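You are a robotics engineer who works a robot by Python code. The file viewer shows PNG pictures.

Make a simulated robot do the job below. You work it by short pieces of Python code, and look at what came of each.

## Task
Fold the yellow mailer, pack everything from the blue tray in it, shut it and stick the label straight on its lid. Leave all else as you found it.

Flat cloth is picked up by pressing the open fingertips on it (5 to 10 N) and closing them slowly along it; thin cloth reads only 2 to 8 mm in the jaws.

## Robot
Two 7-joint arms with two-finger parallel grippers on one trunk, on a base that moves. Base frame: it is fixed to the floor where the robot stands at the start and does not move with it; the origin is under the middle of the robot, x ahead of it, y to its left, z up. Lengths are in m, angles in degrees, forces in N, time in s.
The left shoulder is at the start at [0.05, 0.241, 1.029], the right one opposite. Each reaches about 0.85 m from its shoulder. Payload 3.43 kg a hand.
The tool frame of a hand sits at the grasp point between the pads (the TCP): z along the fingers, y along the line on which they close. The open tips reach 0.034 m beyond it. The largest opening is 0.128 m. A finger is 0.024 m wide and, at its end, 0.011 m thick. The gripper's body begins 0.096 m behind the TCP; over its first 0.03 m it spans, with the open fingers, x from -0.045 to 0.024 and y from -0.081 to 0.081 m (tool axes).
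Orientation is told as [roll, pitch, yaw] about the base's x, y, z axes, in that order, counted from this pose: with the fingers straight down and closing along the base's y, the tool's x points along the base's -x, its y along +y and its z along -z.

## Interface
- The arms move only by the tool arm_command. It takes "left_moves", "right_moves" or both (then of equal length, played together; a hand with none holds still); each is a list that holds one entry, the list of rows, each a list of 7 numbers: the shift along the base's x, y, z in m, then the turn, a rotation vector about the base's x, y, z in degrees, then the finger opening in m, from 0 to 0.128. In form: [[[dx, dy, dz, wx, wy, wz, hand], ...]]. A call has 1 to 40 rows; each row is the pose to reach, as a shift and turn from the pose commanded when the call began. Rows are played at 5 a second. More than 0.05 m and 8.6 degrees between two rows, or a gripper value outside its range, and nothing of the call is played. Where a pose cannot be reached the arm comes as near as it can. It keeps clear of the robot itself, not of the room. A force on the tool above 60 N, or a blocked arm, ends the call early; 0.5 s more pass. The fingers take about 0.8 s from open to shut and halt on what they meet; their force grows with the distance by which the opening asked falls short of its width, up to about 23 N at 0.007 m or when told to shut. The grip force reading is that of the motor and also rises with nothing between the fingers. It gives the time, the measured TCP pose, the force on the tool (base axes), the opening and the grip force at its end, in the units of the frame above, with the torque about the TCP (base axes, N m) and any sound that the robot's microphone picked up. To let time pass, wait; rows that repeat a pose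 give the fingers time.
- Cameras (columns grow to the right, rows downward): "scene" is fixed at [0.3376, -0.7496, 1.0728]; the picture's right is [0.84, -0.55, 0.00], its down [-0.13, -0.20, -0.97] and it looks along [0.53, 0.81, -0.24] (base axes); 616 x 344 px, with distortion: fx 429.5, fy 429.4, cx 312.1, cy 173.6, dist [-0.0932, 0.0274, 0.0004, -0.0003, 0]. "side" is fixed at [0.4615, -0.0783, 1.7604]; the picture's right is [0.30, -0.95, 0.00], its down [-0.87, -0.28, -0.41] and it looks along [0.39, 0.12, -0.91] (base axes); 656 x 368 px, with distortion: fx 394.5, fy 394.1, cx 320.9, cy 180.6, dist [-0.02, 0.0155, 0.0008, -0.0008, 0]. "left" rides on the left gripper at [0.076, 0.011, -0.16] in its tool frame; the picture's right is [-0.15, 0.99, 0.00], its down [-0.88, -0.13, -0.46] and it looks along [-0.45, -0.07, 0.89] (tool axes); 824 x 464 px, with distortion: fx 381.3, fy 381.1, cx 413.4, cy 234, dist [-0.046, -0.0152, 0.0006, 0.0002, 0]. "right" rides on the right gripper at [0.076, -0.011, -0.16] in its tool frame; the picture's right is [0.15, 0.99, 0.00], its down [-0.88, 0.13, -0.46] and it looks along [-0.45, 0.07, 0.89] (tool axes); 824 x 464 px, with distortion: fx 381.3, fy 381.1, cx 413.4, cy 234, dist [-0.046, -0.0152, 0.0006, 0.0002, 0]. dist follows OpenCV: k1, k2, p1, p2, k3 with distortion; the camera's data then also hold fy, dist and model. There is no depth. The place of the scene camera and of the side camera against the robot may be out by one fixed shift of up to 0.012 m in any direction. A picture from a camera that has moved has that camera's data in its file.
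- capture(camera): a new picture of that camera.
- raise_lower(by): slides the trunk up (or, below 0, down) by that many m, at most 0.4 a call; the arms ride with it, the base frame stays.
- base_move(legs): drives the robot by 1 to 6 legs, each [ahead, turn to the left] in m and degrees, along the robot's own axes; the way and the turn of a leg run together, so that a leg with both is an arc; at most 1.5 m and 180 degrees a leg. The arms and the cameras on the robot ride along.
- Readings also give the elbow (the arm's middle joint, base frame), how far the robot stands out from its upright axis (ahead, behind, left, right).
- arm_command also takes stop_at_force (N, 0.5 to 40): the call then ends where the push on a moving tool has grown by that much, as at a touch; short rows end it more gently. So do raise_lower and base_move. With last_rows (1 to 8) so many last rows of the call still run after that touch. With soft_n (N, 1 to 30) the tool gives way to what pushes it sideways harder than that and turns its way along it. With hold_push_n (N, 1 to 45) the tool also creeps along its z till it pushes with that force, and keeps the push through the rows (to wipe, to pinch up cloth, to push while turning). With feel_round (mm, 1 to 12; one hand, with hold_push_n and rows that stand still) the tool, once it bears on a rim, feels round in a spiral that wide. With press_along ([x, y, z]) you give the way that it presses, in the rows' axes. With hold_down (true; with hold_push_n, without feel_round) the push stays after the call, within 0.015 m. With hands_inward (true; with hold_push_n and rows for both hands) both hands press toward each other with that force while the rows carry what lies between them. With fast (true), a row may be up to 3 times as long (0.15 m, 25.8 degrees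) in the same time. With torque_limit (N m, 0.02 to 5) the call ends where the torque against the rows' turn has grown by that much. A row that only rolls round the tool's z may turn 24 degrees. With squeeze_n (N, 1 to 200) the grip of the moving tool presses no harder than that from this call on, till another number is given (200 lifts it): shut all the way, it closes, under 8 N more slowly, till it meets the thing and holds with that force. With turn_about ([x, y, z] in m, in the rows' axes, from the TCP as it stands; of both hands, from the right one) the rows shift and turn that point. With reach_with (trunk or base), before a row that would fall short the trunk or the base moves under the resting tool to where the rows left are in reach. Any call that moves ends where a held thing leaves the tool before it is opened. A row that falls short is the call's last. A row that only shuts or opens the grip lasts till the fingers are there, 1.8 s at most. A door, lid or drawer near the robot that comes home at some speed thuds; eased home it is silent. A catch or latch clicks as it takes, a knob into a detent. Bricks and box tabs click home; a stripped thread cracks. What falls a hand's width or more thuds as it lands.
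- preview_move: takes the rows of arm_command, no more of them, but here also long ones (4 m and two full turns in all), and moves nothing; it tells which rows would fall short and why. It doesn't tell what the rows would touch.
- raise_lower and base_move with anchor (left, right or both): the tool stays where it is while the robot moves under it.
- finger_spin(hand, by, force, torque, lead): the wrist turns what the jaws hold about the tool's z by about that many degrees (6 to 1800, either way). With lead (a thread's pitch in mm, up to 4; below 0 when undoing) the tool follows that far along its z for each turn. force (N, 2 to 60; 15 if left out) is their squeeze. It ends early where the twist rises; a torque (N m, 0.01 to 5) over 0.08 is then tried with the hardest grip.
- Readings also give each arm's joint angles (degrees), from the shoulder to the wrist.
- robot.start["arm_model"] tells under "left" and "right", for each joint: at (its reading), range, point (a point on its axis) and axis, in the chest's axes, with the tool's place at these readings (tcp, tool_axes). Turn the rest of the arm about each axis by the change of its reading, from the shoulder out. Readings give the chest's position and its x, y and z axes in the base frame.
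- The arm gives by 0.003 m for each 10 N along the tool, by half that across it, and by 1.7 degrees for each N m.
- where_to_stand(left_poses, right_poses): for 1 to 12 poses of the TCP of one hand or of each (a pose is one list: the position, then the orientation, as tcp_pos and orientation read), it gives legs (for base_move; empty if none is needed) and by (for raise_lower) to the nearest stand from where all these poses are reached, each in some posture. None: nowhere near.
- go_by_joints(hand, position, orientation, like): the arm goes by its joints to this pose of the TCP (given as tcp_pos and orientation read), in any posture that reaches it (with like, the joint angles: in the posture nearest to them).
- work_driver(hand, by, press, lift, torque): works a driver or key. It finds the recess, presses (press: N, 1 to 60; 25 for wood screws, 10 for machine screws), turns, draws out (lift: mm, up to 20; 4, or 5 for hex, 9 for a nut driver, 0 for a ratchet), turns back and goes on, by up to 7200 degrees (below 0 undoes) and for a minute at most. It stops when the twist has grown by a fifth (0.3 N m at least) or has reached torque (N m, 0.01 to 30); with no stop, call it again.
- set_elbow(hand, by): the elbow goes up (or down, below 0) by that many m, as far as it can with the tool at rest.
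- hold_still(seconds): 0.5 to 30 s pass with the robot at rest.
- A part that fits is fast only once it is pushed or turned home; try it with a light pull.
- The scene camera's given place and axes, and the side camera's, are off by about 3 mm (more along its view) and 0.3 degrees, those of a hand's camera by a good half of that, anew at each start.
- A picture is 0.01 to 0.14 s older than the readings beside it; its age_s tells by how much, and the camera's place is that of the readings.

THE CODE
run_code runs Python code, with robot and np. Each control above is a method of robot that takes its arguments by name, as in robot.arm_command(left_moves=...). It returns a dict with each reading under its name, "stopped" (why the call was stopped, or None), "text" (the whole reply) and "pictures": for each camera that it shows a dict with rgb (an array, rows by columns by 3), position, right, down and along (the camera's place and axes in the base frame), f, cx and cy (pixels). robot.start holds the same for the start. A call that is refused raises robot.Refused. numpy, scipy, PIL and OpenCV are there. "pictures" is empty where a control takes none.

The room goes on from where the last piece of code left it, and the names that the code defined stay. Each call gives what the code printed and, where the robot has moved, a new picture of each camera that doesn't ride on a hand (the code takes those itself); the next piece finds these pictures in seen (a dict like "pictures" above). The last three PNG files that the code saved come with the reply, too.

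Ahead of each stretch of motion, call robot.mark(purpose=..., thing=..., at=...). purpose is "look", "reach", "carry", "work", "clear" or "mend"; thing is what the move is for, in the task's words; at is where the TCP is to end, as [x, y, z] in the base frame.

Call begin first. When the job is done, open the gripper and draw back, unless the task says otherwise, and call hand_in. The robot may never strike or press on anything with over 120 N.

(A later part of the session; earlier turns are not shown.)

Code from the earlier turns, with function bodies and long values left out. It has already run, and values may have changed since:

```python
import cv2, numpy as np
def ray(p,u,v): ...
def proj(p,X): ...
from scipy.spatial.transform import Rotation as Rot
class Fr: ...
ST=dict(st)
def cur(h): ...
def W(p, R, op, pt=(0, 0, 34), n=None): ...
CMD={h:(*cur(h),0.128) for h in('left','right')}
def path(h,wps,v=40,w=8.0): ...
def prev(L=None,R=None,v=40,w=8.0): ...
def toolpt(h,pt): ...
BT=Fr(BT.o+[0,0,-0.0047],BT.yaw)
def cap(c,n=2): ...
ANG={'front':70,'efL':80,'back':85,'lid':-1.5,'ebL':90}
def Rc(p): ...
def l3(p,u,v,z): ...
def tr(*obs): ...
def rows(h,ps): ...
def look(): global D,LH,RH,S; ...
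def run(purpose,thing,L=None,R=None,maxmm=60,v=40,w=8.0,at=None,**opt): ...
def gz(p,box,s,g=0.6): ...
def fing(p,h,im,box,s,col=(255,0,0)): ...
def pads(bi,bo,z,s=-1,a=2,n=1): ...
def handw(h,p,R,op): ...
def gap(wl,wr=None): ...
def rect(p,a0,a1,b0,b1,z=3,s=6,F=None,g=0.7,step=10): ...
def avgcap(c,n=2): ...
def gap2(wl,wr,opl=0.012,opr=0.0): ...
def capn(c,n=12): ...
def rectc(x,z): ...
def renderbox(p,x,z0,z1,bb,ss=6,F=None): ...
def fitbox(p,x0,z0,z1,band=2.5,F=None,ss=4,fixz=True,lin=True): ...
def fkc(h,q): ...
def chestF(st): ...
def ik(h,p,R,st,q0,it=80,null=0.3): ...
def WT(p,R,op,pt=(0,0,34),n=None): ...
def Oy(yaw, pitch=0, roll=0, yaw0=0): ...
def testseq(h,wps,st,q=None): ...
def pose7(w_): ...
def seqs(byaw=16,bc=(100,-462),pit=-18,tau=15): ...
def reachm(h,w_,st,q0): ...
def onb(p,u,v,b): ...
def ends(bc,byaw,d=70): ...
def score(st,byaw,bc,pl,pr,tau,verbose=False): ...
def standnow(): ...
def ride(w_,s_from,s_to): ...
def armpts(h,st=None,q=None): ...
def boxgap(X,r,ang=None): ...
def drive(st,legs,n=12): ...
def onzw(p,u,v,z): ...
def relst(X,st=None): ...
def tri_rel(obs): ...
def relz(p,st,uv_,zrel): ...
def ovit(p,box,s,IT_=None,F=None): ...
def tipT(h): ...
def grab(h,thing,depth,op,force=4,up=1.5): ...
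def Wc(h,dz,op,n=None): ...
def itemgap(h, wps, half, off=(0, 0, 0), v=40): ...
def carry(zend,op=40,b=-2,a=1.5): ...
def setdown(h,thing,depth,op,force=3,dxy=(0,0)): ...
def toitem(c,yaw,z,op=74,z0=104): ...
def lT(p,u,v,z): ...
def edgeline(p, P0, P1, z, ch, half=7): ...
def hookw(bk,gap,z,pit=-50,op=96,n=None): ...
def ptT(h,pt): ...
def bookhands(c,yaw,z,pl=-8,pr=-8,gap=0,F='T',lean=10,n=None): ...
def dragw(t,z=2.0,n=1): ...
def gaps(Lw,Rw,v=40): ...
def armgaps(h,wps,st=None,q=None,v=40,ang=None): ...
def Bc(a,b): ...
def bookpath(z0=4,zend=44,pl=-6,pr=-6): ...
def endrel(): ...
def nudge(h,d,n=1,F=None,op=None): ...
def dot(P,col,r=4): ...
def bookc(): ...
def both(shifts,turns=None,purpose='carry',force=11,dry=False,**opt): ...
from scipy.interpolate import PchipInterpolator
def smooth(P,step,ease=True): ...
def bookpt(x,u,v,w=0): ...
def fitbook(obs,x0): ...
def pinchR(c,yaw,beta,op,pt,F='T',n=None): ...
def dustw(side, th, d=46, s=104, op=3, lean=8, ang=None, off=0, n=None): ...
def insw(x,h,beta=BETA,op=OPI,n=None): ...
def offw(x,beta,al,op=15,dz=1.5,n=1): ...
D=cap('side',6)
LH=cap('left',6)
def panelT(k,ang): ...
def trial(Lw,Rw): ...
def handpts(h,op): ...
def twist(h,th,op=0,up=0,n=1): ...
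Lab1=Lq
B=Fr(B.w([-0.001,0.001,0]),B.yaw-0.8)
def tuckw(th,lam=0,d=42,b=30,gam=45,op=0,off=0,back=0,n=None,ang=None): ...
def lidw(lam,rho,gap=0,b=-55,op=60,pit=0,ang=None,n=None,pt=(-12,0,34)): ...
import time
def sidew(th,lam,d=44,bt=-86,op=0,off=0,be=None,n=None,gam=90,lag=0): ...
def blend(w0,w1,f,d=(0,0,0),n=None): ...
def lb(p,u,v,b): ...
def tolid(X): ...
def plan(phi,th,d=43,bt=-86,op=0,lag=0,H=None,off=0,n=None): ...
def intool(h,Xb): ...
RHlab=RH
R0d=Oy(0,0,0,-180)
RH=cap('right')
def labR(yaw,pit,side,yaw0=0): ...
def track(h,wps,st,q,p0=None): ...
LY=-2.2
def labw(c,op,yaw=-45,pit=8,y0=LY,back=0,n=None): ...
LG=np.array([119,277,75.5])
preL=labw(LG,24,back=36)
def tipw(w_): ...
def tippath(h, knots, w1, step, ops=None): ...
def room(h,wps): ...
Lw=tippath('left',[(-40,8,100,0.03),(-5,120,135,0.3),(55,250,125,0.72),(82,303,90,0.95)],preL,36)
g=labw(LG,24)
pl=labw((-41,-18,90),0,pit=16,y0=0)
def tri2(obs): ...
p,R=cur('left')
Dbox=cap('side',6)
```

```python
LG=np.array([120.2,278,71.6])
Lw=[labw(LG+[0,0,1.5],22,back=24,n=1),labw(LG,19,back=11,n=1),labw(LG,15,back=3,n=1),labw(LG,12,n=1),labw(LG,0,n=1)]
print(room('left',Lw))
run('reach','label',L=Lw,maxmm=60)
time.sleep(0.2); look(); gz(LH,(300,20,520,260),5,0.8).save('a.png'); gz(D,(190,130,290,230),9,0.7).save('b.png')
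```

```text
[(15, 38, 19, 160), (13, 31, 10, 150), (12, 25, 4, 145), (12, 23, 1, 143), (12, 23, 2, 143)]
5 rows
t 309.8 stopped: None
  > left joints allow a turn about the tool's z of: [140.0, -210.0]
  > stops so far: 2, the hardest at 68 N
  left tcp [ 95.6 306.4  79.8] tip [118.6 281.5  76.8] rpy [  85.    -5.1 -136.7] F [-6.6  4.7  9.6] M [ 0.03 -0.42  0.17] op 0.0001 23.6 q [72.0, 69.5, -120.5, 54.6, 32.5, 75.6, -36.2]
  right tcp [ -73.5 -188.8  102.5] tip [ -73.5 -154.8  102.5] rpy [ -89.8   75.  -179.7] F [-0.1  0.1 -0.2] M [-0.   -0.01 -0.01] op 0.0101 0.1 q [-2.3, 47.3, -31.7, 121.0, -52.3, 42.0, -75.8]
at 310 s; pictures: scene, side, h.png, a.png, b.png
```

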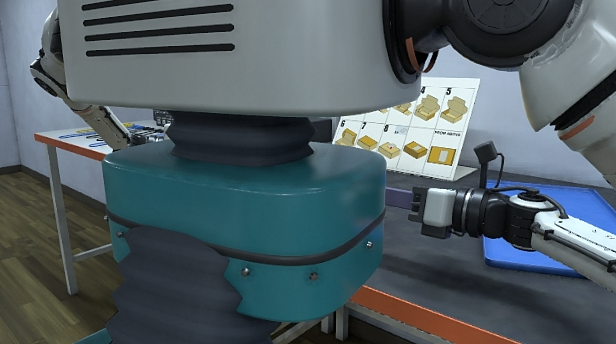

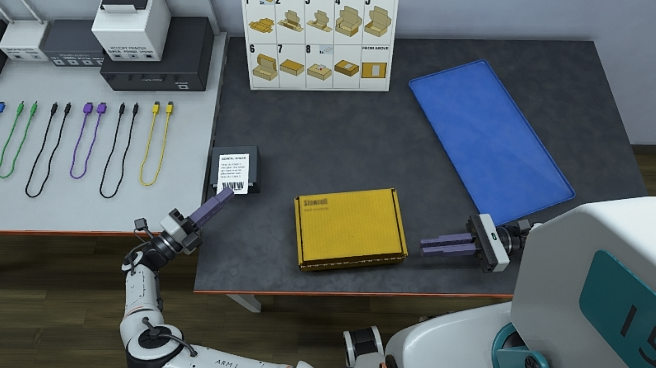

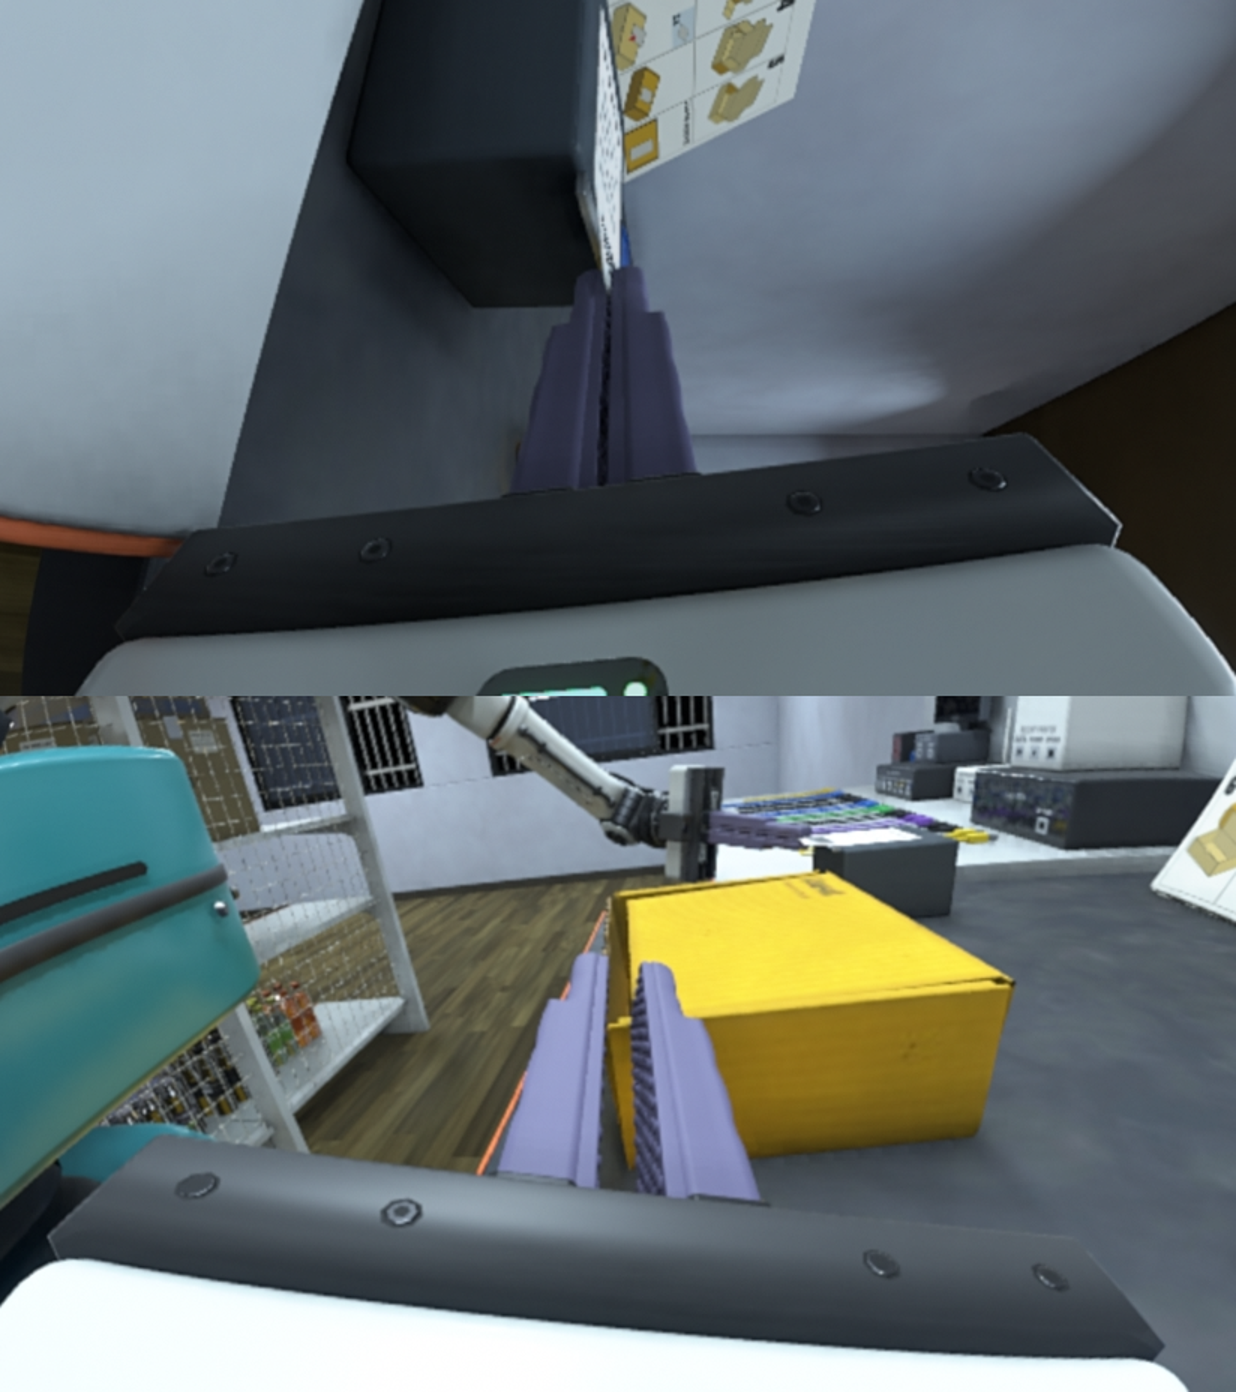

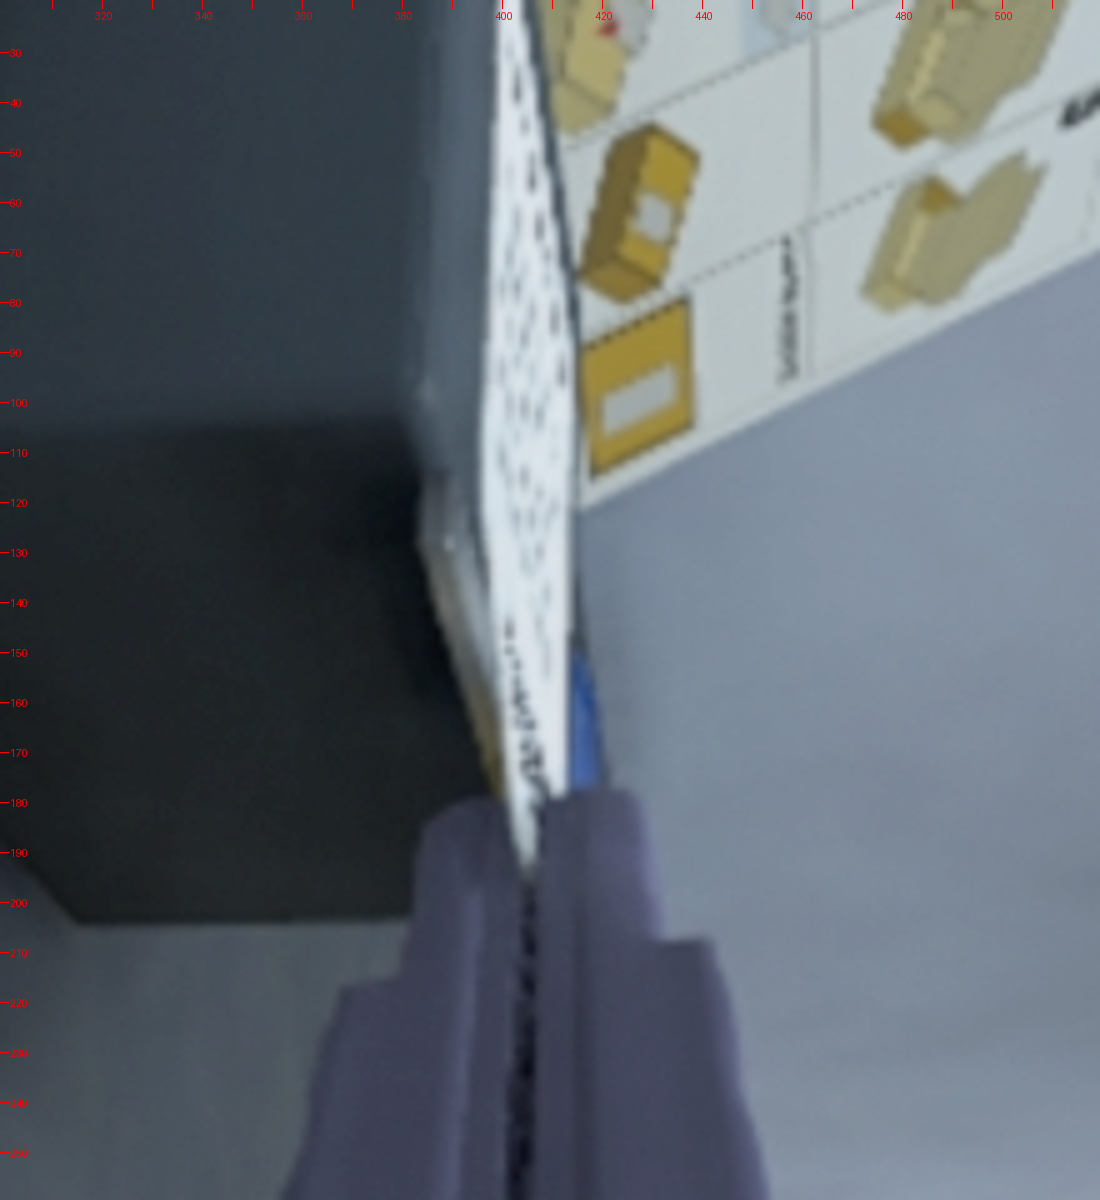

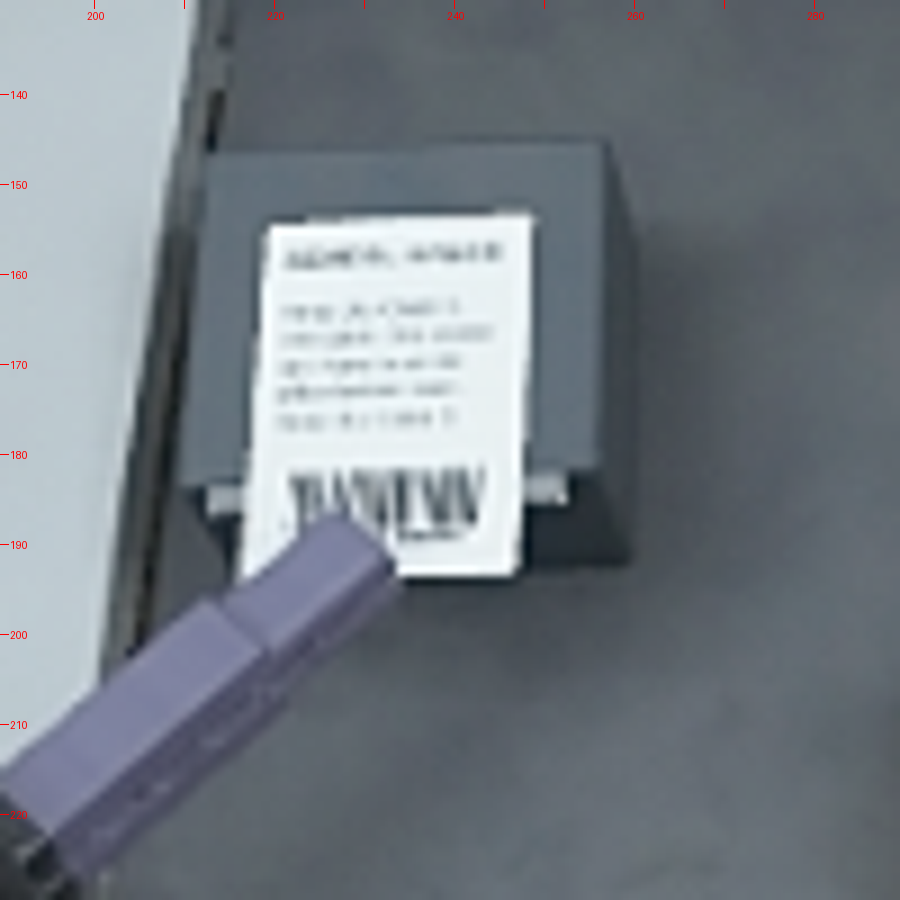

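```python
Lpin=LH; Dpin=D
Lw=[labw((119,281,77),0,n=1),labw((119,281,82),0,pit=9,n=1),labw((119.5,281,89),0,pit=11,n=1),labw((120.3,281,96),0,pit=13,n=1),labw((120.8,281,100),0,pit=14,n=1)]
run('work','label',L=Lw,maxmm=60)
time.sleep(0.2); look(); gz(LH,(300,0,520,240),5,0.8).save('a.png'); gz(D,(190,130,290,230),9,0.7).save('b.png')
```

```text
5 rows
t 311.2 stopped: None
  > left joints allow a turn about the tool's z of: [150.0, -200.0]
  > stops so far: 2, the hardest at 68 N
  left tcp [ 97.9 306.  106. ] tip [120.3 281.1 100. ] rpy [  79.7   -9.9 -136.4] F [-0.6  0.4  0.1] M [ 0.02 -0.01 -0.01] op 0.0001 23.3 q [81.9, 74.2, -121.9, 60.8, 21.7, 69.7, -23.9]
  right tcp [ -73.5 -187.4  101.6] tip [ -73.6 -153.4  101.6] rpy [ -89.9   74.9 -179.7] F [ 0.5 -0.5  0. ] M [-0.01  0.01 -0.02] op 0.0101 0.1 q [-2.3, 47.3, -31.7, 121.1, -52.3, 42.0, -75.7]
at 311 s; pictures: scene, side, h.png, a.png, b.png
```

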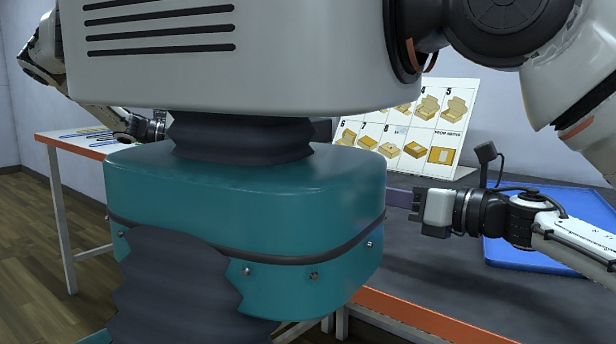

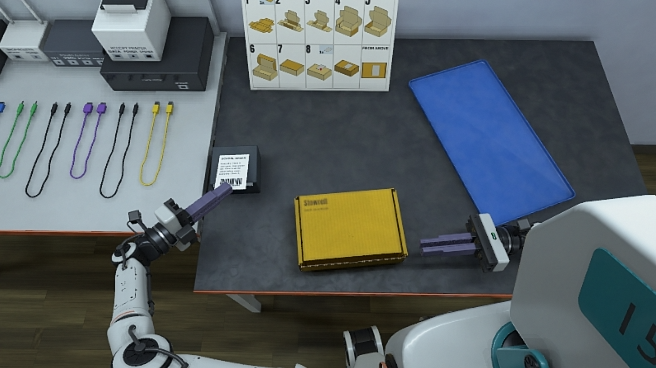

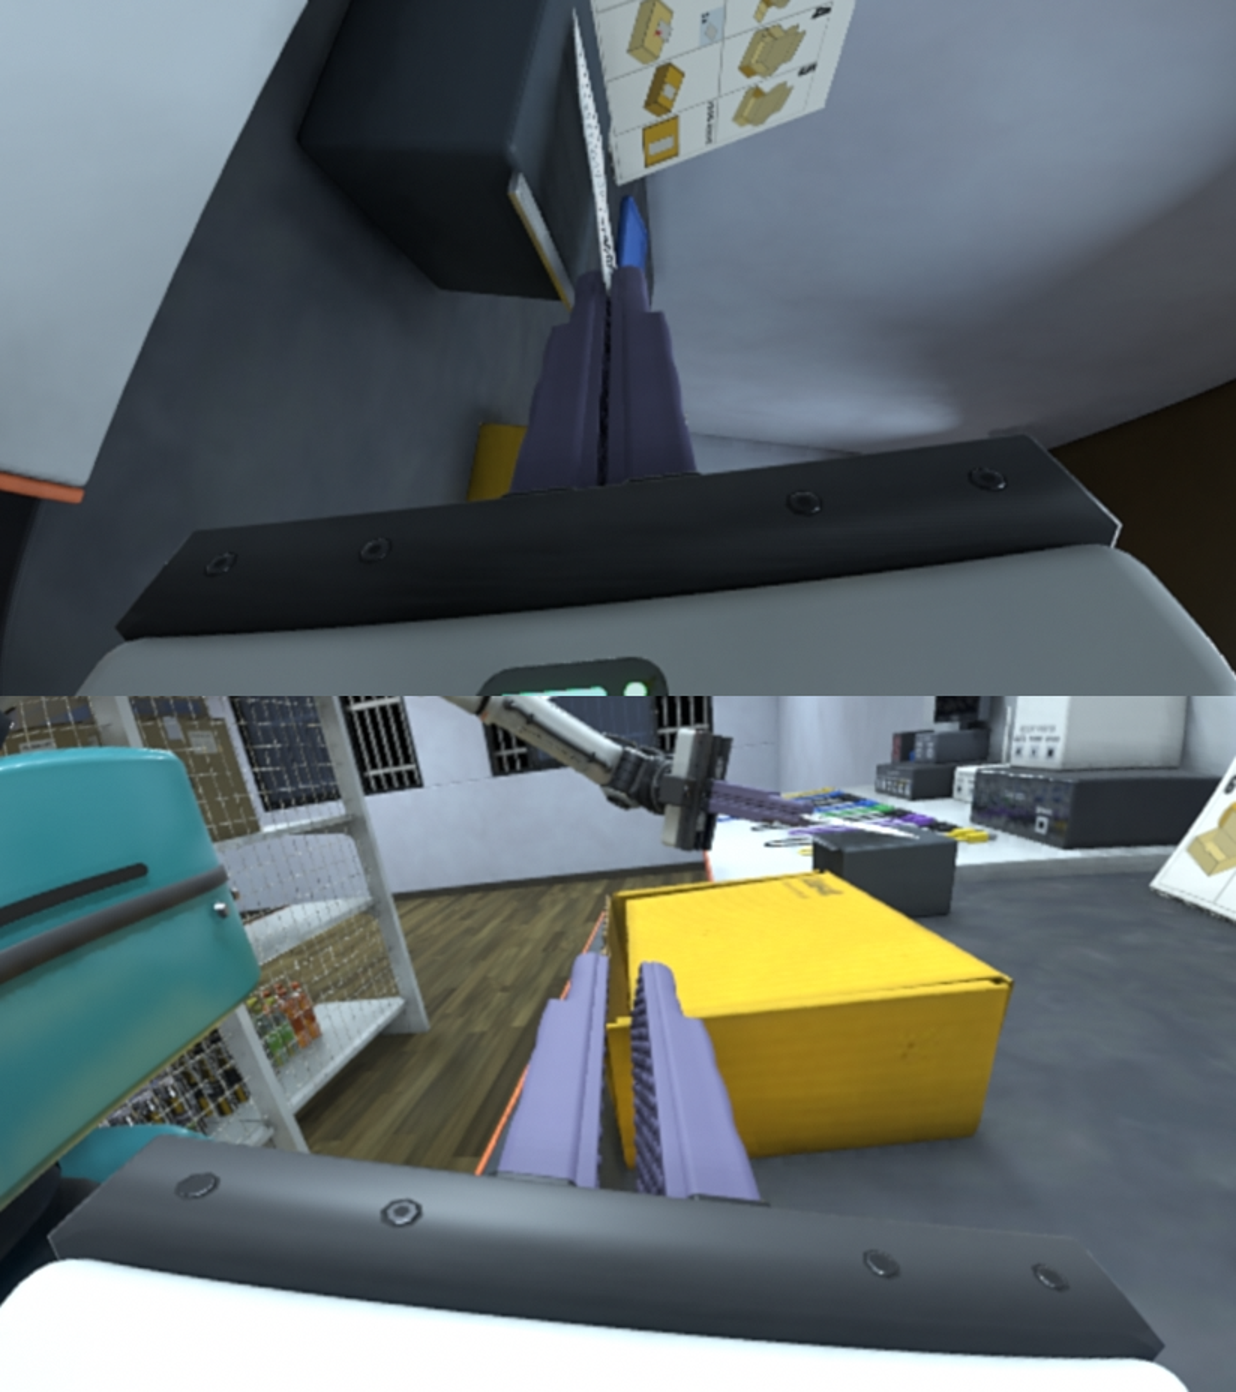

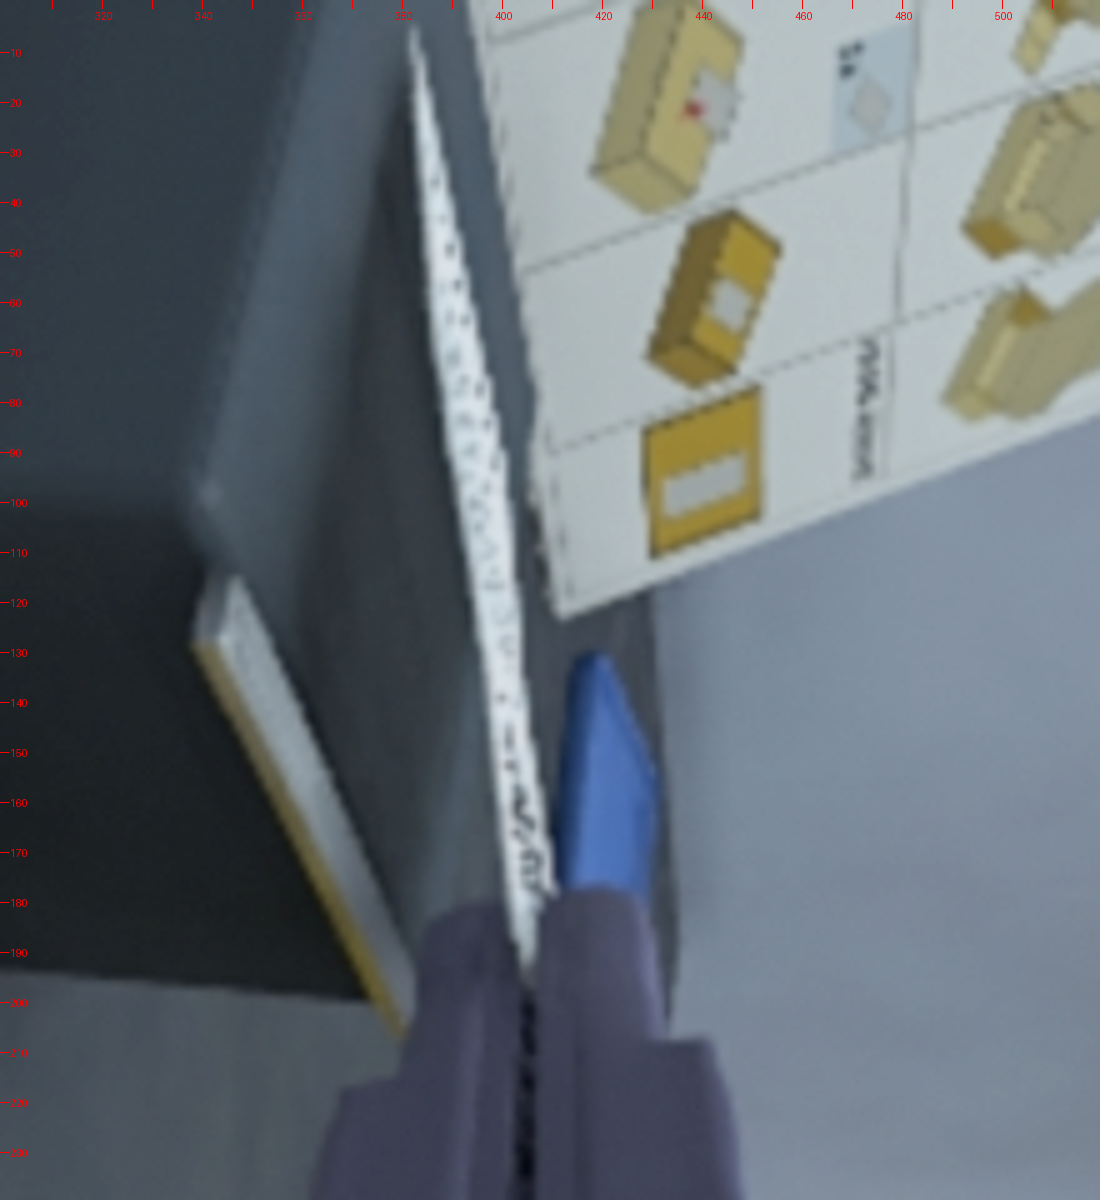

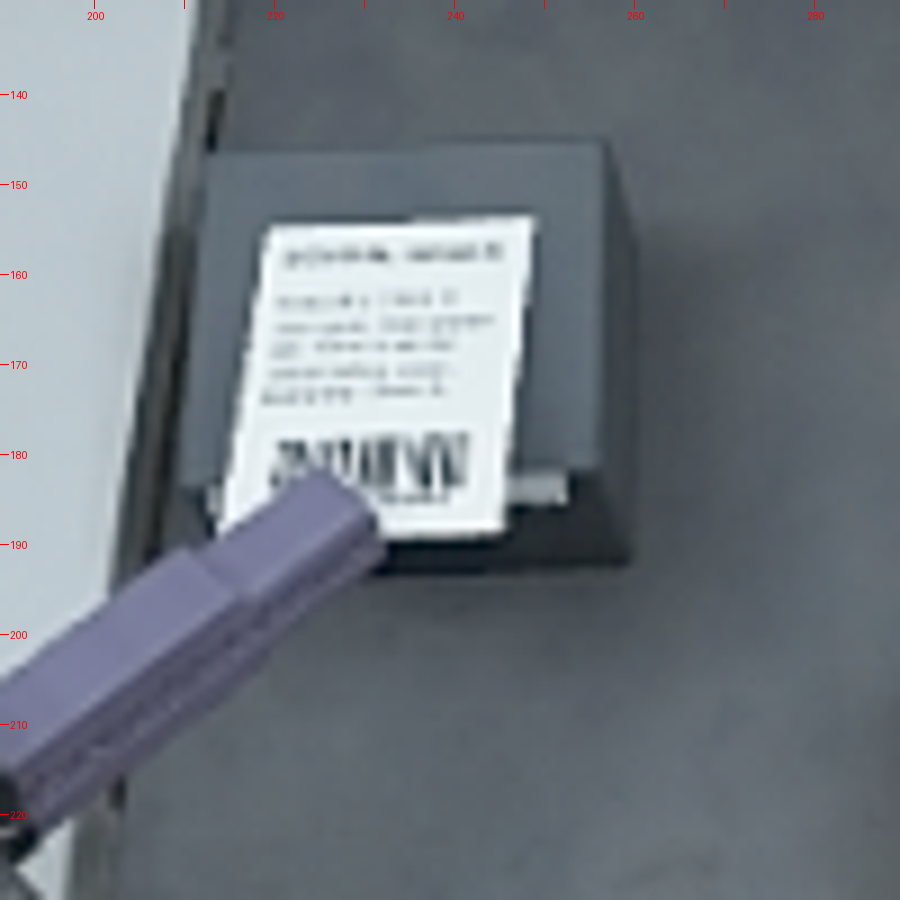

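```python
gz(Dbox,(285,180,420,280),10,0.8).save('a.png')
cs={'BL':(299.3,195.7,77.5),'BR':(391.3,188.5,77.5),'FL':(302.8,260.3,74),'FR':(400.6,251.8,74)}
LC={k:l3(Dbox,*v) for k,v in cs.items()}; print(LC)
print('yaw',np.degrees(np.arctan2(-(LC['BL']-LC['BR'])[0],(LC['BL']-LC['BR'])[1])),np.degrees(np.arctan2(-(LC['FL']-LC['FR'])[0],(LC['FL']-LC['FR'])[1])),np.degrees(np.arctan2((LC['BL']-LC['FL'])[1],(LC['BL']-LC['FL'])[0])),np.degrees(np.arctan2((LC['BR']-LC['FR'])[1],(LC['BR']-LC['FR'])[0])))
hovR=W((55,-20,165),R0d,30)
Rall=tippath('right',[(-55,-160,135,0.22),(0,-120,170,0.62)],hovR,36)
print(len(Rall),room('right',Rall)); prev(None,Rall); print(armgaps('right',Rall,ang=dict(ANG,lid=96,tuck=82)))
```

```text
{'BL': array([ 85.9, 113.2,  77.5]), 'BR': array([  86. , -117.2,   77.5]), 'FL': array([-74.9, 115.1,  74. ]), 'FR': array([ -74.3, -114.4,   74. ])}
yaw 0.02486795829656439 0.14979254634027273 -0.676970865725605 -1.000697877858832
18 [(57, 557, 417, 31), (72, 561, 418, 37), (94, 564, 419, 46), (114, 566, 418, 54), (121, 564, 417, 61), (128, 559, 414, 66), (136, 552, 406, 71), (143, 543, 395, 75), (149, 533, 383, 79), (154, 523, 370, 82), (156, 511, 357, 83), (158, 498, 341, 84), (160, 482, 324, 86), (161, 464, 305, 87), (163, 445, 284, 89), (164, 425, 261, 90), (165, 410, 245, 91), (165, 402, 237, 91)]
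18 rows: right hand would fall short: row 6, 7, 8, 9, 10 (row 6: joint 4 at its end (1 is at the shoulder); short by 0.009 m and 5.0 degrees; another posture of the arm reaches the last pose; with reach_with the robot looks for a place from which the rows are in reach)
[(249, 20), (254, 15), (260, 9), (265, 4), (270, 0), (272, -23), (274, -27), (278, -12), (283, 2), (285, 7), (284, 13), (286, 20), (287, 22), (289, 22), (290, 22), (292, 21), (294, 15), (294, 11)]
at 311 s; pictures: scene, side, a.png
```

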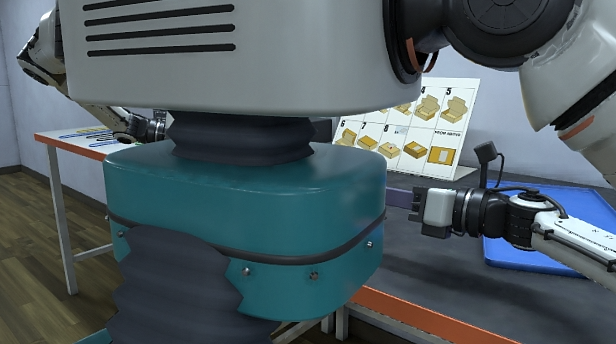

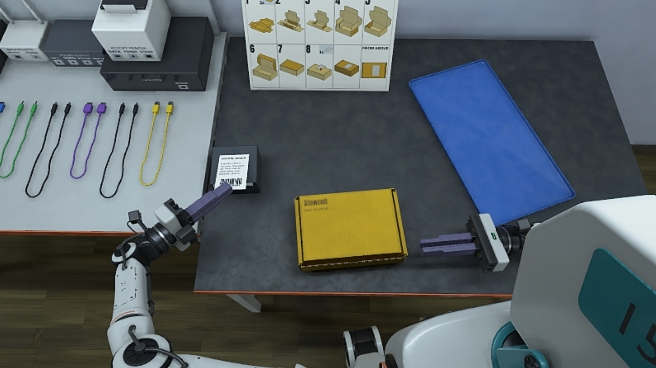

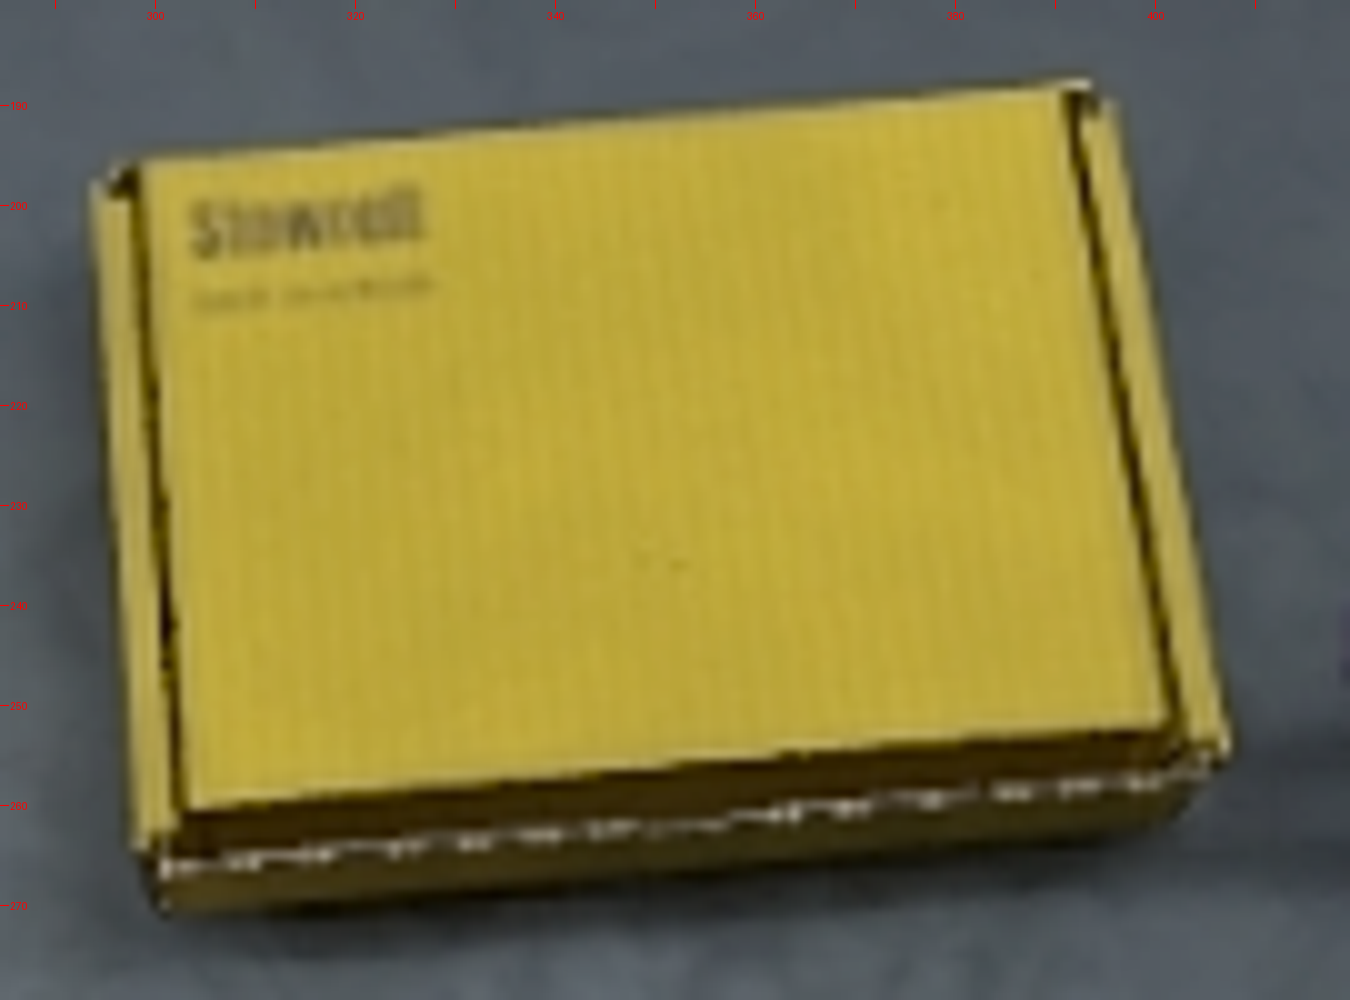

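```python
Rall=tippath('right',[(-35,-152,128,0.1),(30,-110,162,0.48)],hovR,36)
print(len(Rall),room('right',Rall)); prev(None,Rall); print(armgaps('right',Rall,ang=dict(ANG,lid=96,tuck=82)))
trial(None,Rall[2::3]+[W((46,-18,74),R0d,30),W((6,-18,74),R0d,30),W((-34,-18,72),R0d,30)])
hovL=labw((-42.5,-15.5,116),0,pit=11,y0=-0.3)
Lall=tippath('left',[(112,279,116,0.25),(85,245,134,0.55),(10,110,135,0.8),(-38,-4,123,0.97)],hovL,34)
print(len(Lall),[tipw(w_).round(0).tolist() for w_ in Lall]); print(room('left',Lall)); prev(Lall,None); print(gaps(Lall,Rall))
```

```text
18 [(60, 554, 412, 31), (80, 553, 405, 39), (103, 551, 398, 48), (123, 547, 391, 54), (130, 539, 384, 59), (136, 529, 374, 63), (140, 519, 362, 67), (144, 509, 350, 70), (146, 498, 338, 72), (148, 488, 327, 74), (150, 477, 315, 76), (152, 465, 302, 78), (154, 453, 289, 80), (157, 441, 277, 83), (159, 429, 264, 85), (162, 416, 251, 88), (164, 407, 241, 90), (165, 402, 237, 91)]
18 rows: every row is in reach
[(248, 21), (251, 18), (254, 14), (256, 11), (257, 9), (258, 8), (259, 9), (261, 11), (263, 14), (266, 18), (267, 24), (266, 22), (270, 22), (276, 22), (281, 21), (288, 19), (293, 14), (294, 11)]
every row is in reach
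13 [[116.0, 280.0, 111.0], [103.0, 272.0, 124.0], [85.0, 244.0, 134.0], [68.0, 218.0, 134.0], [51.0, 190.0, 135.0], [36.0, 161.0, 135.0], [21.0, 132.0, 135.0], [7.0, 103.0, 135.0], [-7.0, 73.0, 134.0], [-19.0, 43.0, 131.0], [-31.0, 13.0, 127.0], [-39.0, -6.0, 122.0], [-43.0, -15.0, 116.0]]
[(59, 51, 24, 147), (72, 69, 42, 142), (81, 92, 61, 120), (81, 115, 73, 97), (81, 140, 89, 75), (81, 151, 111, 58), (81, 167, 137, 50), (80, 187, 164, 48), (79, 209, 193, 45), (76, 233, 220, 31), (71, 258, 231, 30), (67, 274, 239, 36), (60, 280, 242, 29)]
13 rows: every row is in reach
[453, 441, 423, 393, 360, 327, 294, 262, 230, 200, 171, 142, 115, 94, 81, 76, 80, 85]
at 311 s; pictures: scene, side
```

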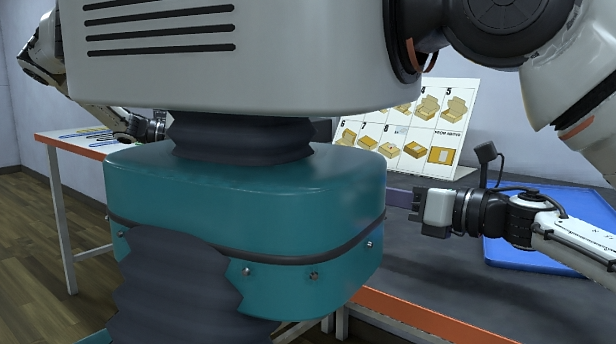

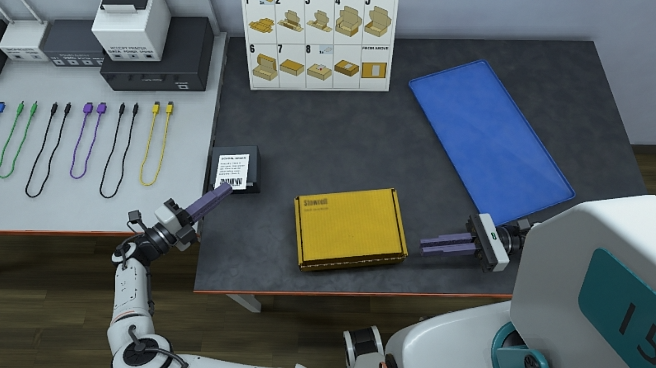

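```python
run('carry','label',L=[dict(Lall[0],n=2),dict(Lall[1],n=1),dict(Lall[2],n=1),dict(Lall[3],n=1)],R=Rall[:5],maxmm=150,at='left')
time.sleep(0.3); look(); gz(LH,(280,0,520,240),4,0.8).save('a.png'); gz(D,(190,130,330,240),8,0.7).save('b.png')
```

```text
5 rows
t 313.0 stopped: None
  > left joints allow a turn about the tool's z of: [140.0, -190.0]
  > right joints allow a turn about the tool's z of: [170.0, -260.0]
  > stops so far: 2, the hardest at 68 N
  left tcp [ 43.8 241.9 139.3] tip [ 66.9 217.4 134.2] rpy [  81.3   -8.8 -135.4] F [ 0.1 -0.6  0. ] M [-0.01  0.01  0.04] op 0.0001 22.8 q [87.5, 92.0, -118.5, 91.8, 12.6, 52.9, -23.7]
  right tcp [  -8.3 -170.8  159.8] tip [  -1.4 -139.7  147.8] rpy [ -50.6   56.3 -158.2] F [1.1 0.2 0.2] M [ 0.01 -0.03  0.02] op 0.018 0.1 q [36.7, 57.6, -53.7, 134.7, -104.3, 30.9, 14.5]
at 313 s; pictures: scene, side, h.png, a.png, b.png
```

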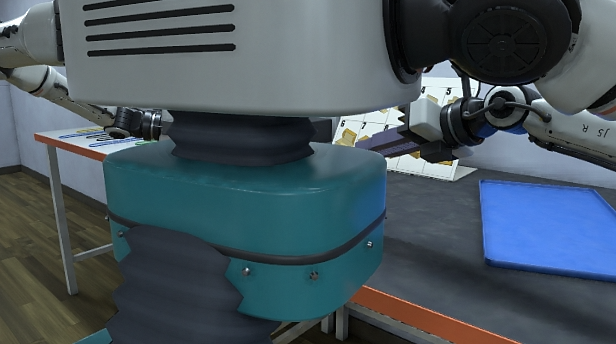

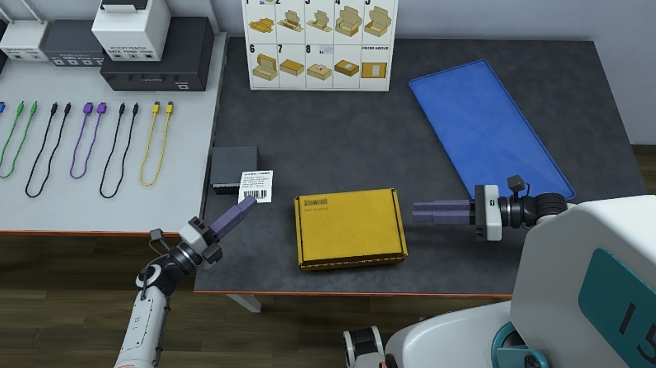

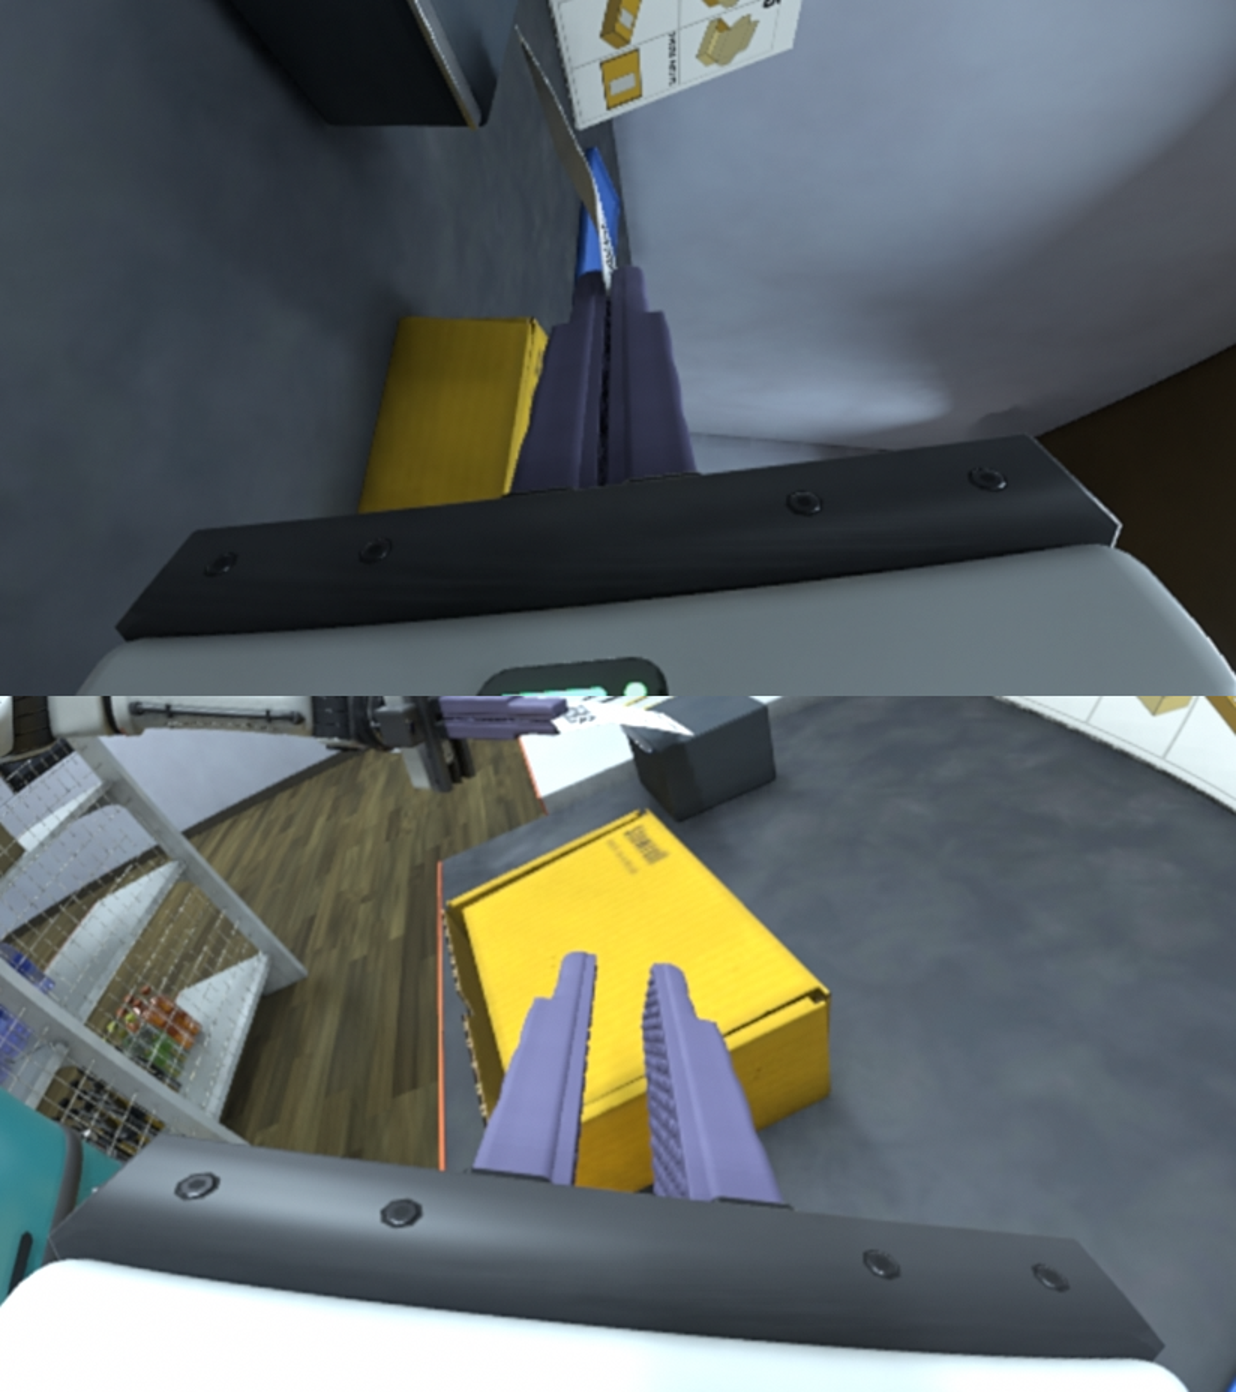

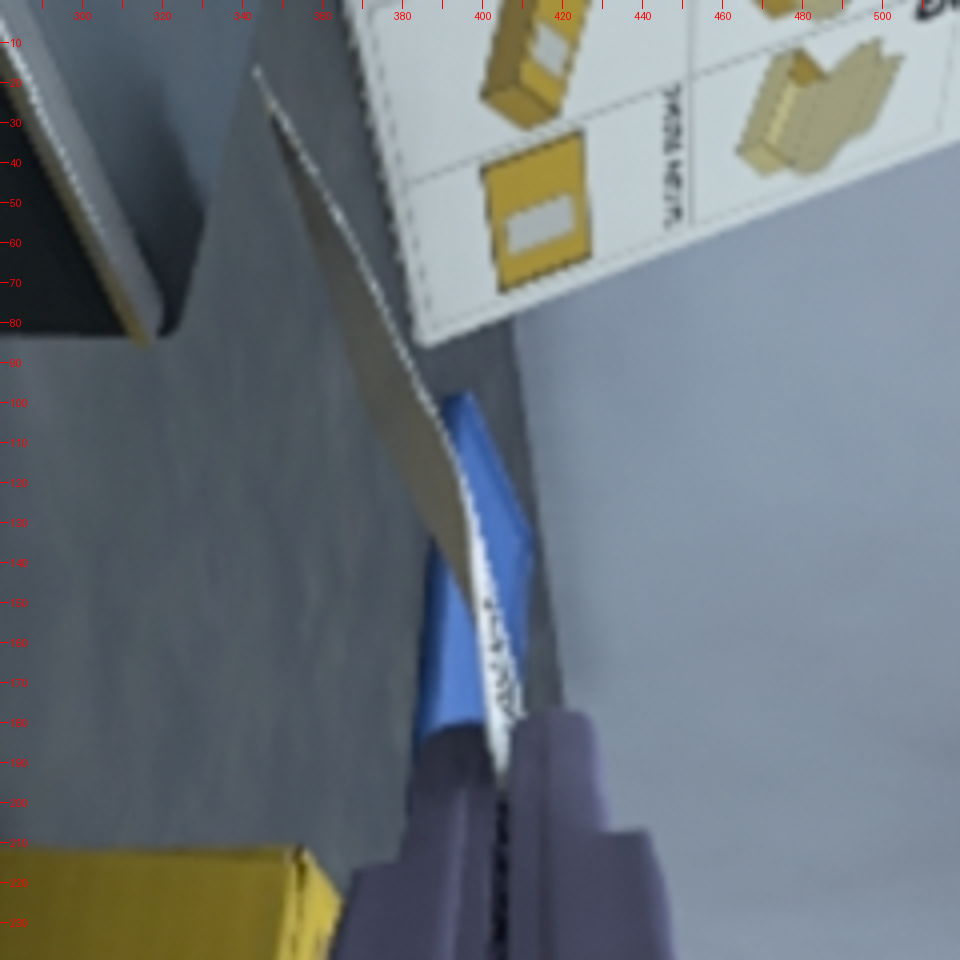

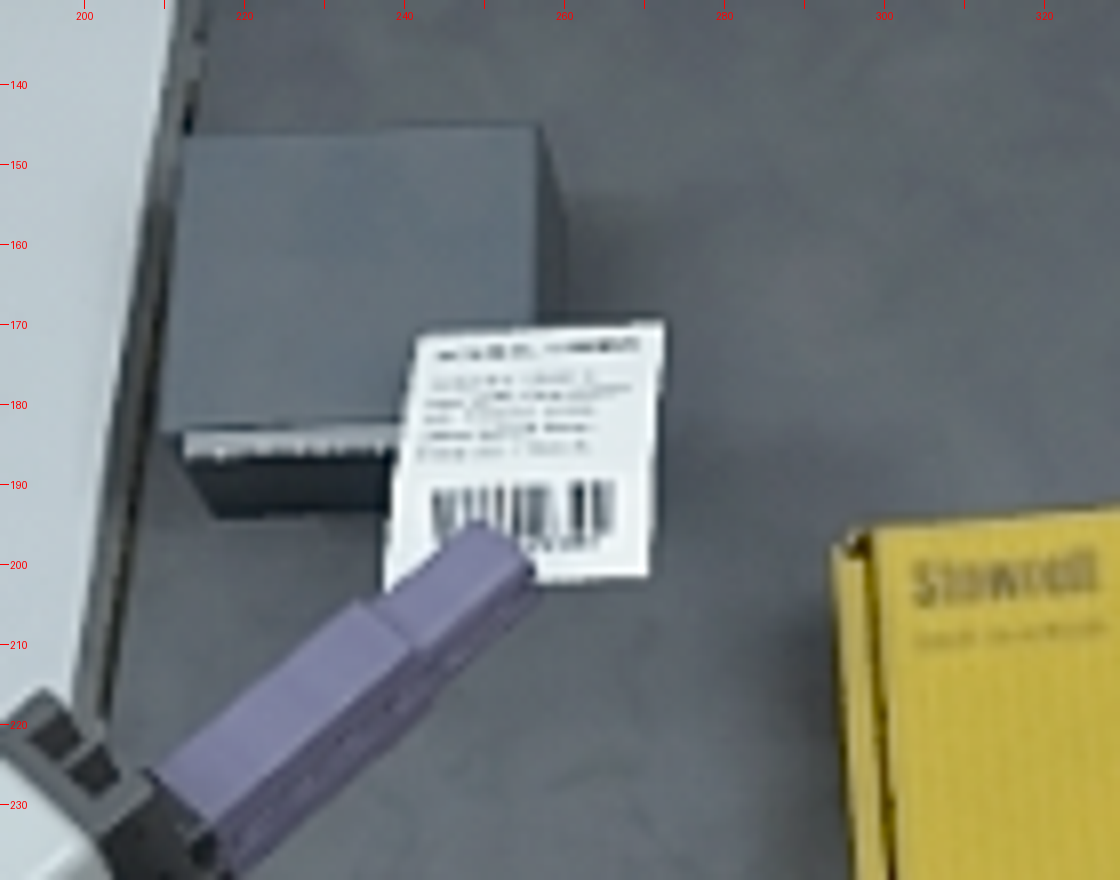

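```python
for nm,o in [('RL',[(LH,343,16.5),(D,241.6,171.2)]),('RR',[(LH,393.5,113),(D,272.6,169.5)]),('RR2',[(RH,462,25.5),(D,272.6,169.5)]),('FR',[(RH,371,26),(D,270.6,201.3)])]:
    X,e=tri2(o); print(nm,X,e,X-tipw(dict(p=cur('left')[0],R=cur('left')[1])).round(1))
print(l3(D,237.5,203,135.5),l3(D,270.6,201.3,135.5))
```

```text
RL [158.5 253.1  91.7] [np.float64(0.1), np.float64(0.1)] [ 91.6  35.7 -42.5]
RR [149.4 174.2 108.3] [np.float64(0.9), np.float64(0.9)] [ 82.5 -43.2 -25.9]
RR2 [157.4 174.9  94.9] [np.float64(2.1), np.float64(2.1)] [ 90.5 -42.5 -39.3]
FR [ 52.8 178.2 139.1] [np.float64(0.5), np.float64(0.5)] [-14.1 -39.2   4.9]
[ 55.9 254.6 135.5] [ 53.7 178.6 135.5]
at 313 s; pictures: none, as the robot has not moved
```

```python
hovL=labw((-42.5,-15.5,119),0,pit=5,y0=-0.3)
Lw=tippath('left',[(15,115,136,0.6),(-34,5,127,0.97)],hovL,26)
hovR=W((52,-19,150),R0d,30)
Rw=tippath('right',[(32,-108,162,0.38)],hovR,30)
print(len(Lw),len(Rw),gaps(Lw,Rw)); print(room('left',Lw))
run('carry','label',L=Lw,R=Rw,maxmm=300,at='left')
time.sleep(0.5); look(); gz(RH,(130,0,700,340),2.4,0.9).save('a.png'); gz(D,(285,170,425,290),9,0.8).save('b.png')
```

```text
13 14 [339, 318, 289, 259, 230, 201, 173, 145, 117, 95, 79, 69, 72, 76]
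[(80, 121, 77, 91), (80, 133, 84, 80), (79, 143, 98, 65), (78, 152, 115, 56), (77, 163, 133, 51), (76, 177, 153, 50), (74, 192, 174, 47), (72, 208, 195, 38), (70, 226, 216, 28), (67, 244, 224, 20), (63, 262, 233, 26), (58, 273, 239, 32), (55, 279, 242, 30)]
14 rows
t 316.2 stopped: None
  > left joints allow a turn about the tool's z of: [60.0, -270.0]
  > right joints allow a turn about the tool's z of: [90.0, -250.0]
  > stops so far: 2, the hardest at 68 N
  left tcp [-66.3   9.2 120.7] tip [-42.5 -15.  118.5] rpy [  86.3   -3.9 -135.3] F [0.  1.6 1.1] M [ 0.03 -0.    0.  ] op 0.0001 23.3 q [75.3, 90.0, -133.2, 136.4, 64.0, 34.1, -104.7]
  right tcp [ 52.3 -19.2 183.5] tip [ 52.3 -19.3 149.5] rpy [ 2.000e-01  1.000e-01 -1.797e+02] F [ 0.3 -0.3  0.6] M [ 0.04  0.01 -0.02] op 0.029 0.0 q [93.3, -13.4, -78.1, 61.2, -92.6, 101.5, 79.4]
at 316 s; pictures: scene, side, h.png, a.png, b.png
```

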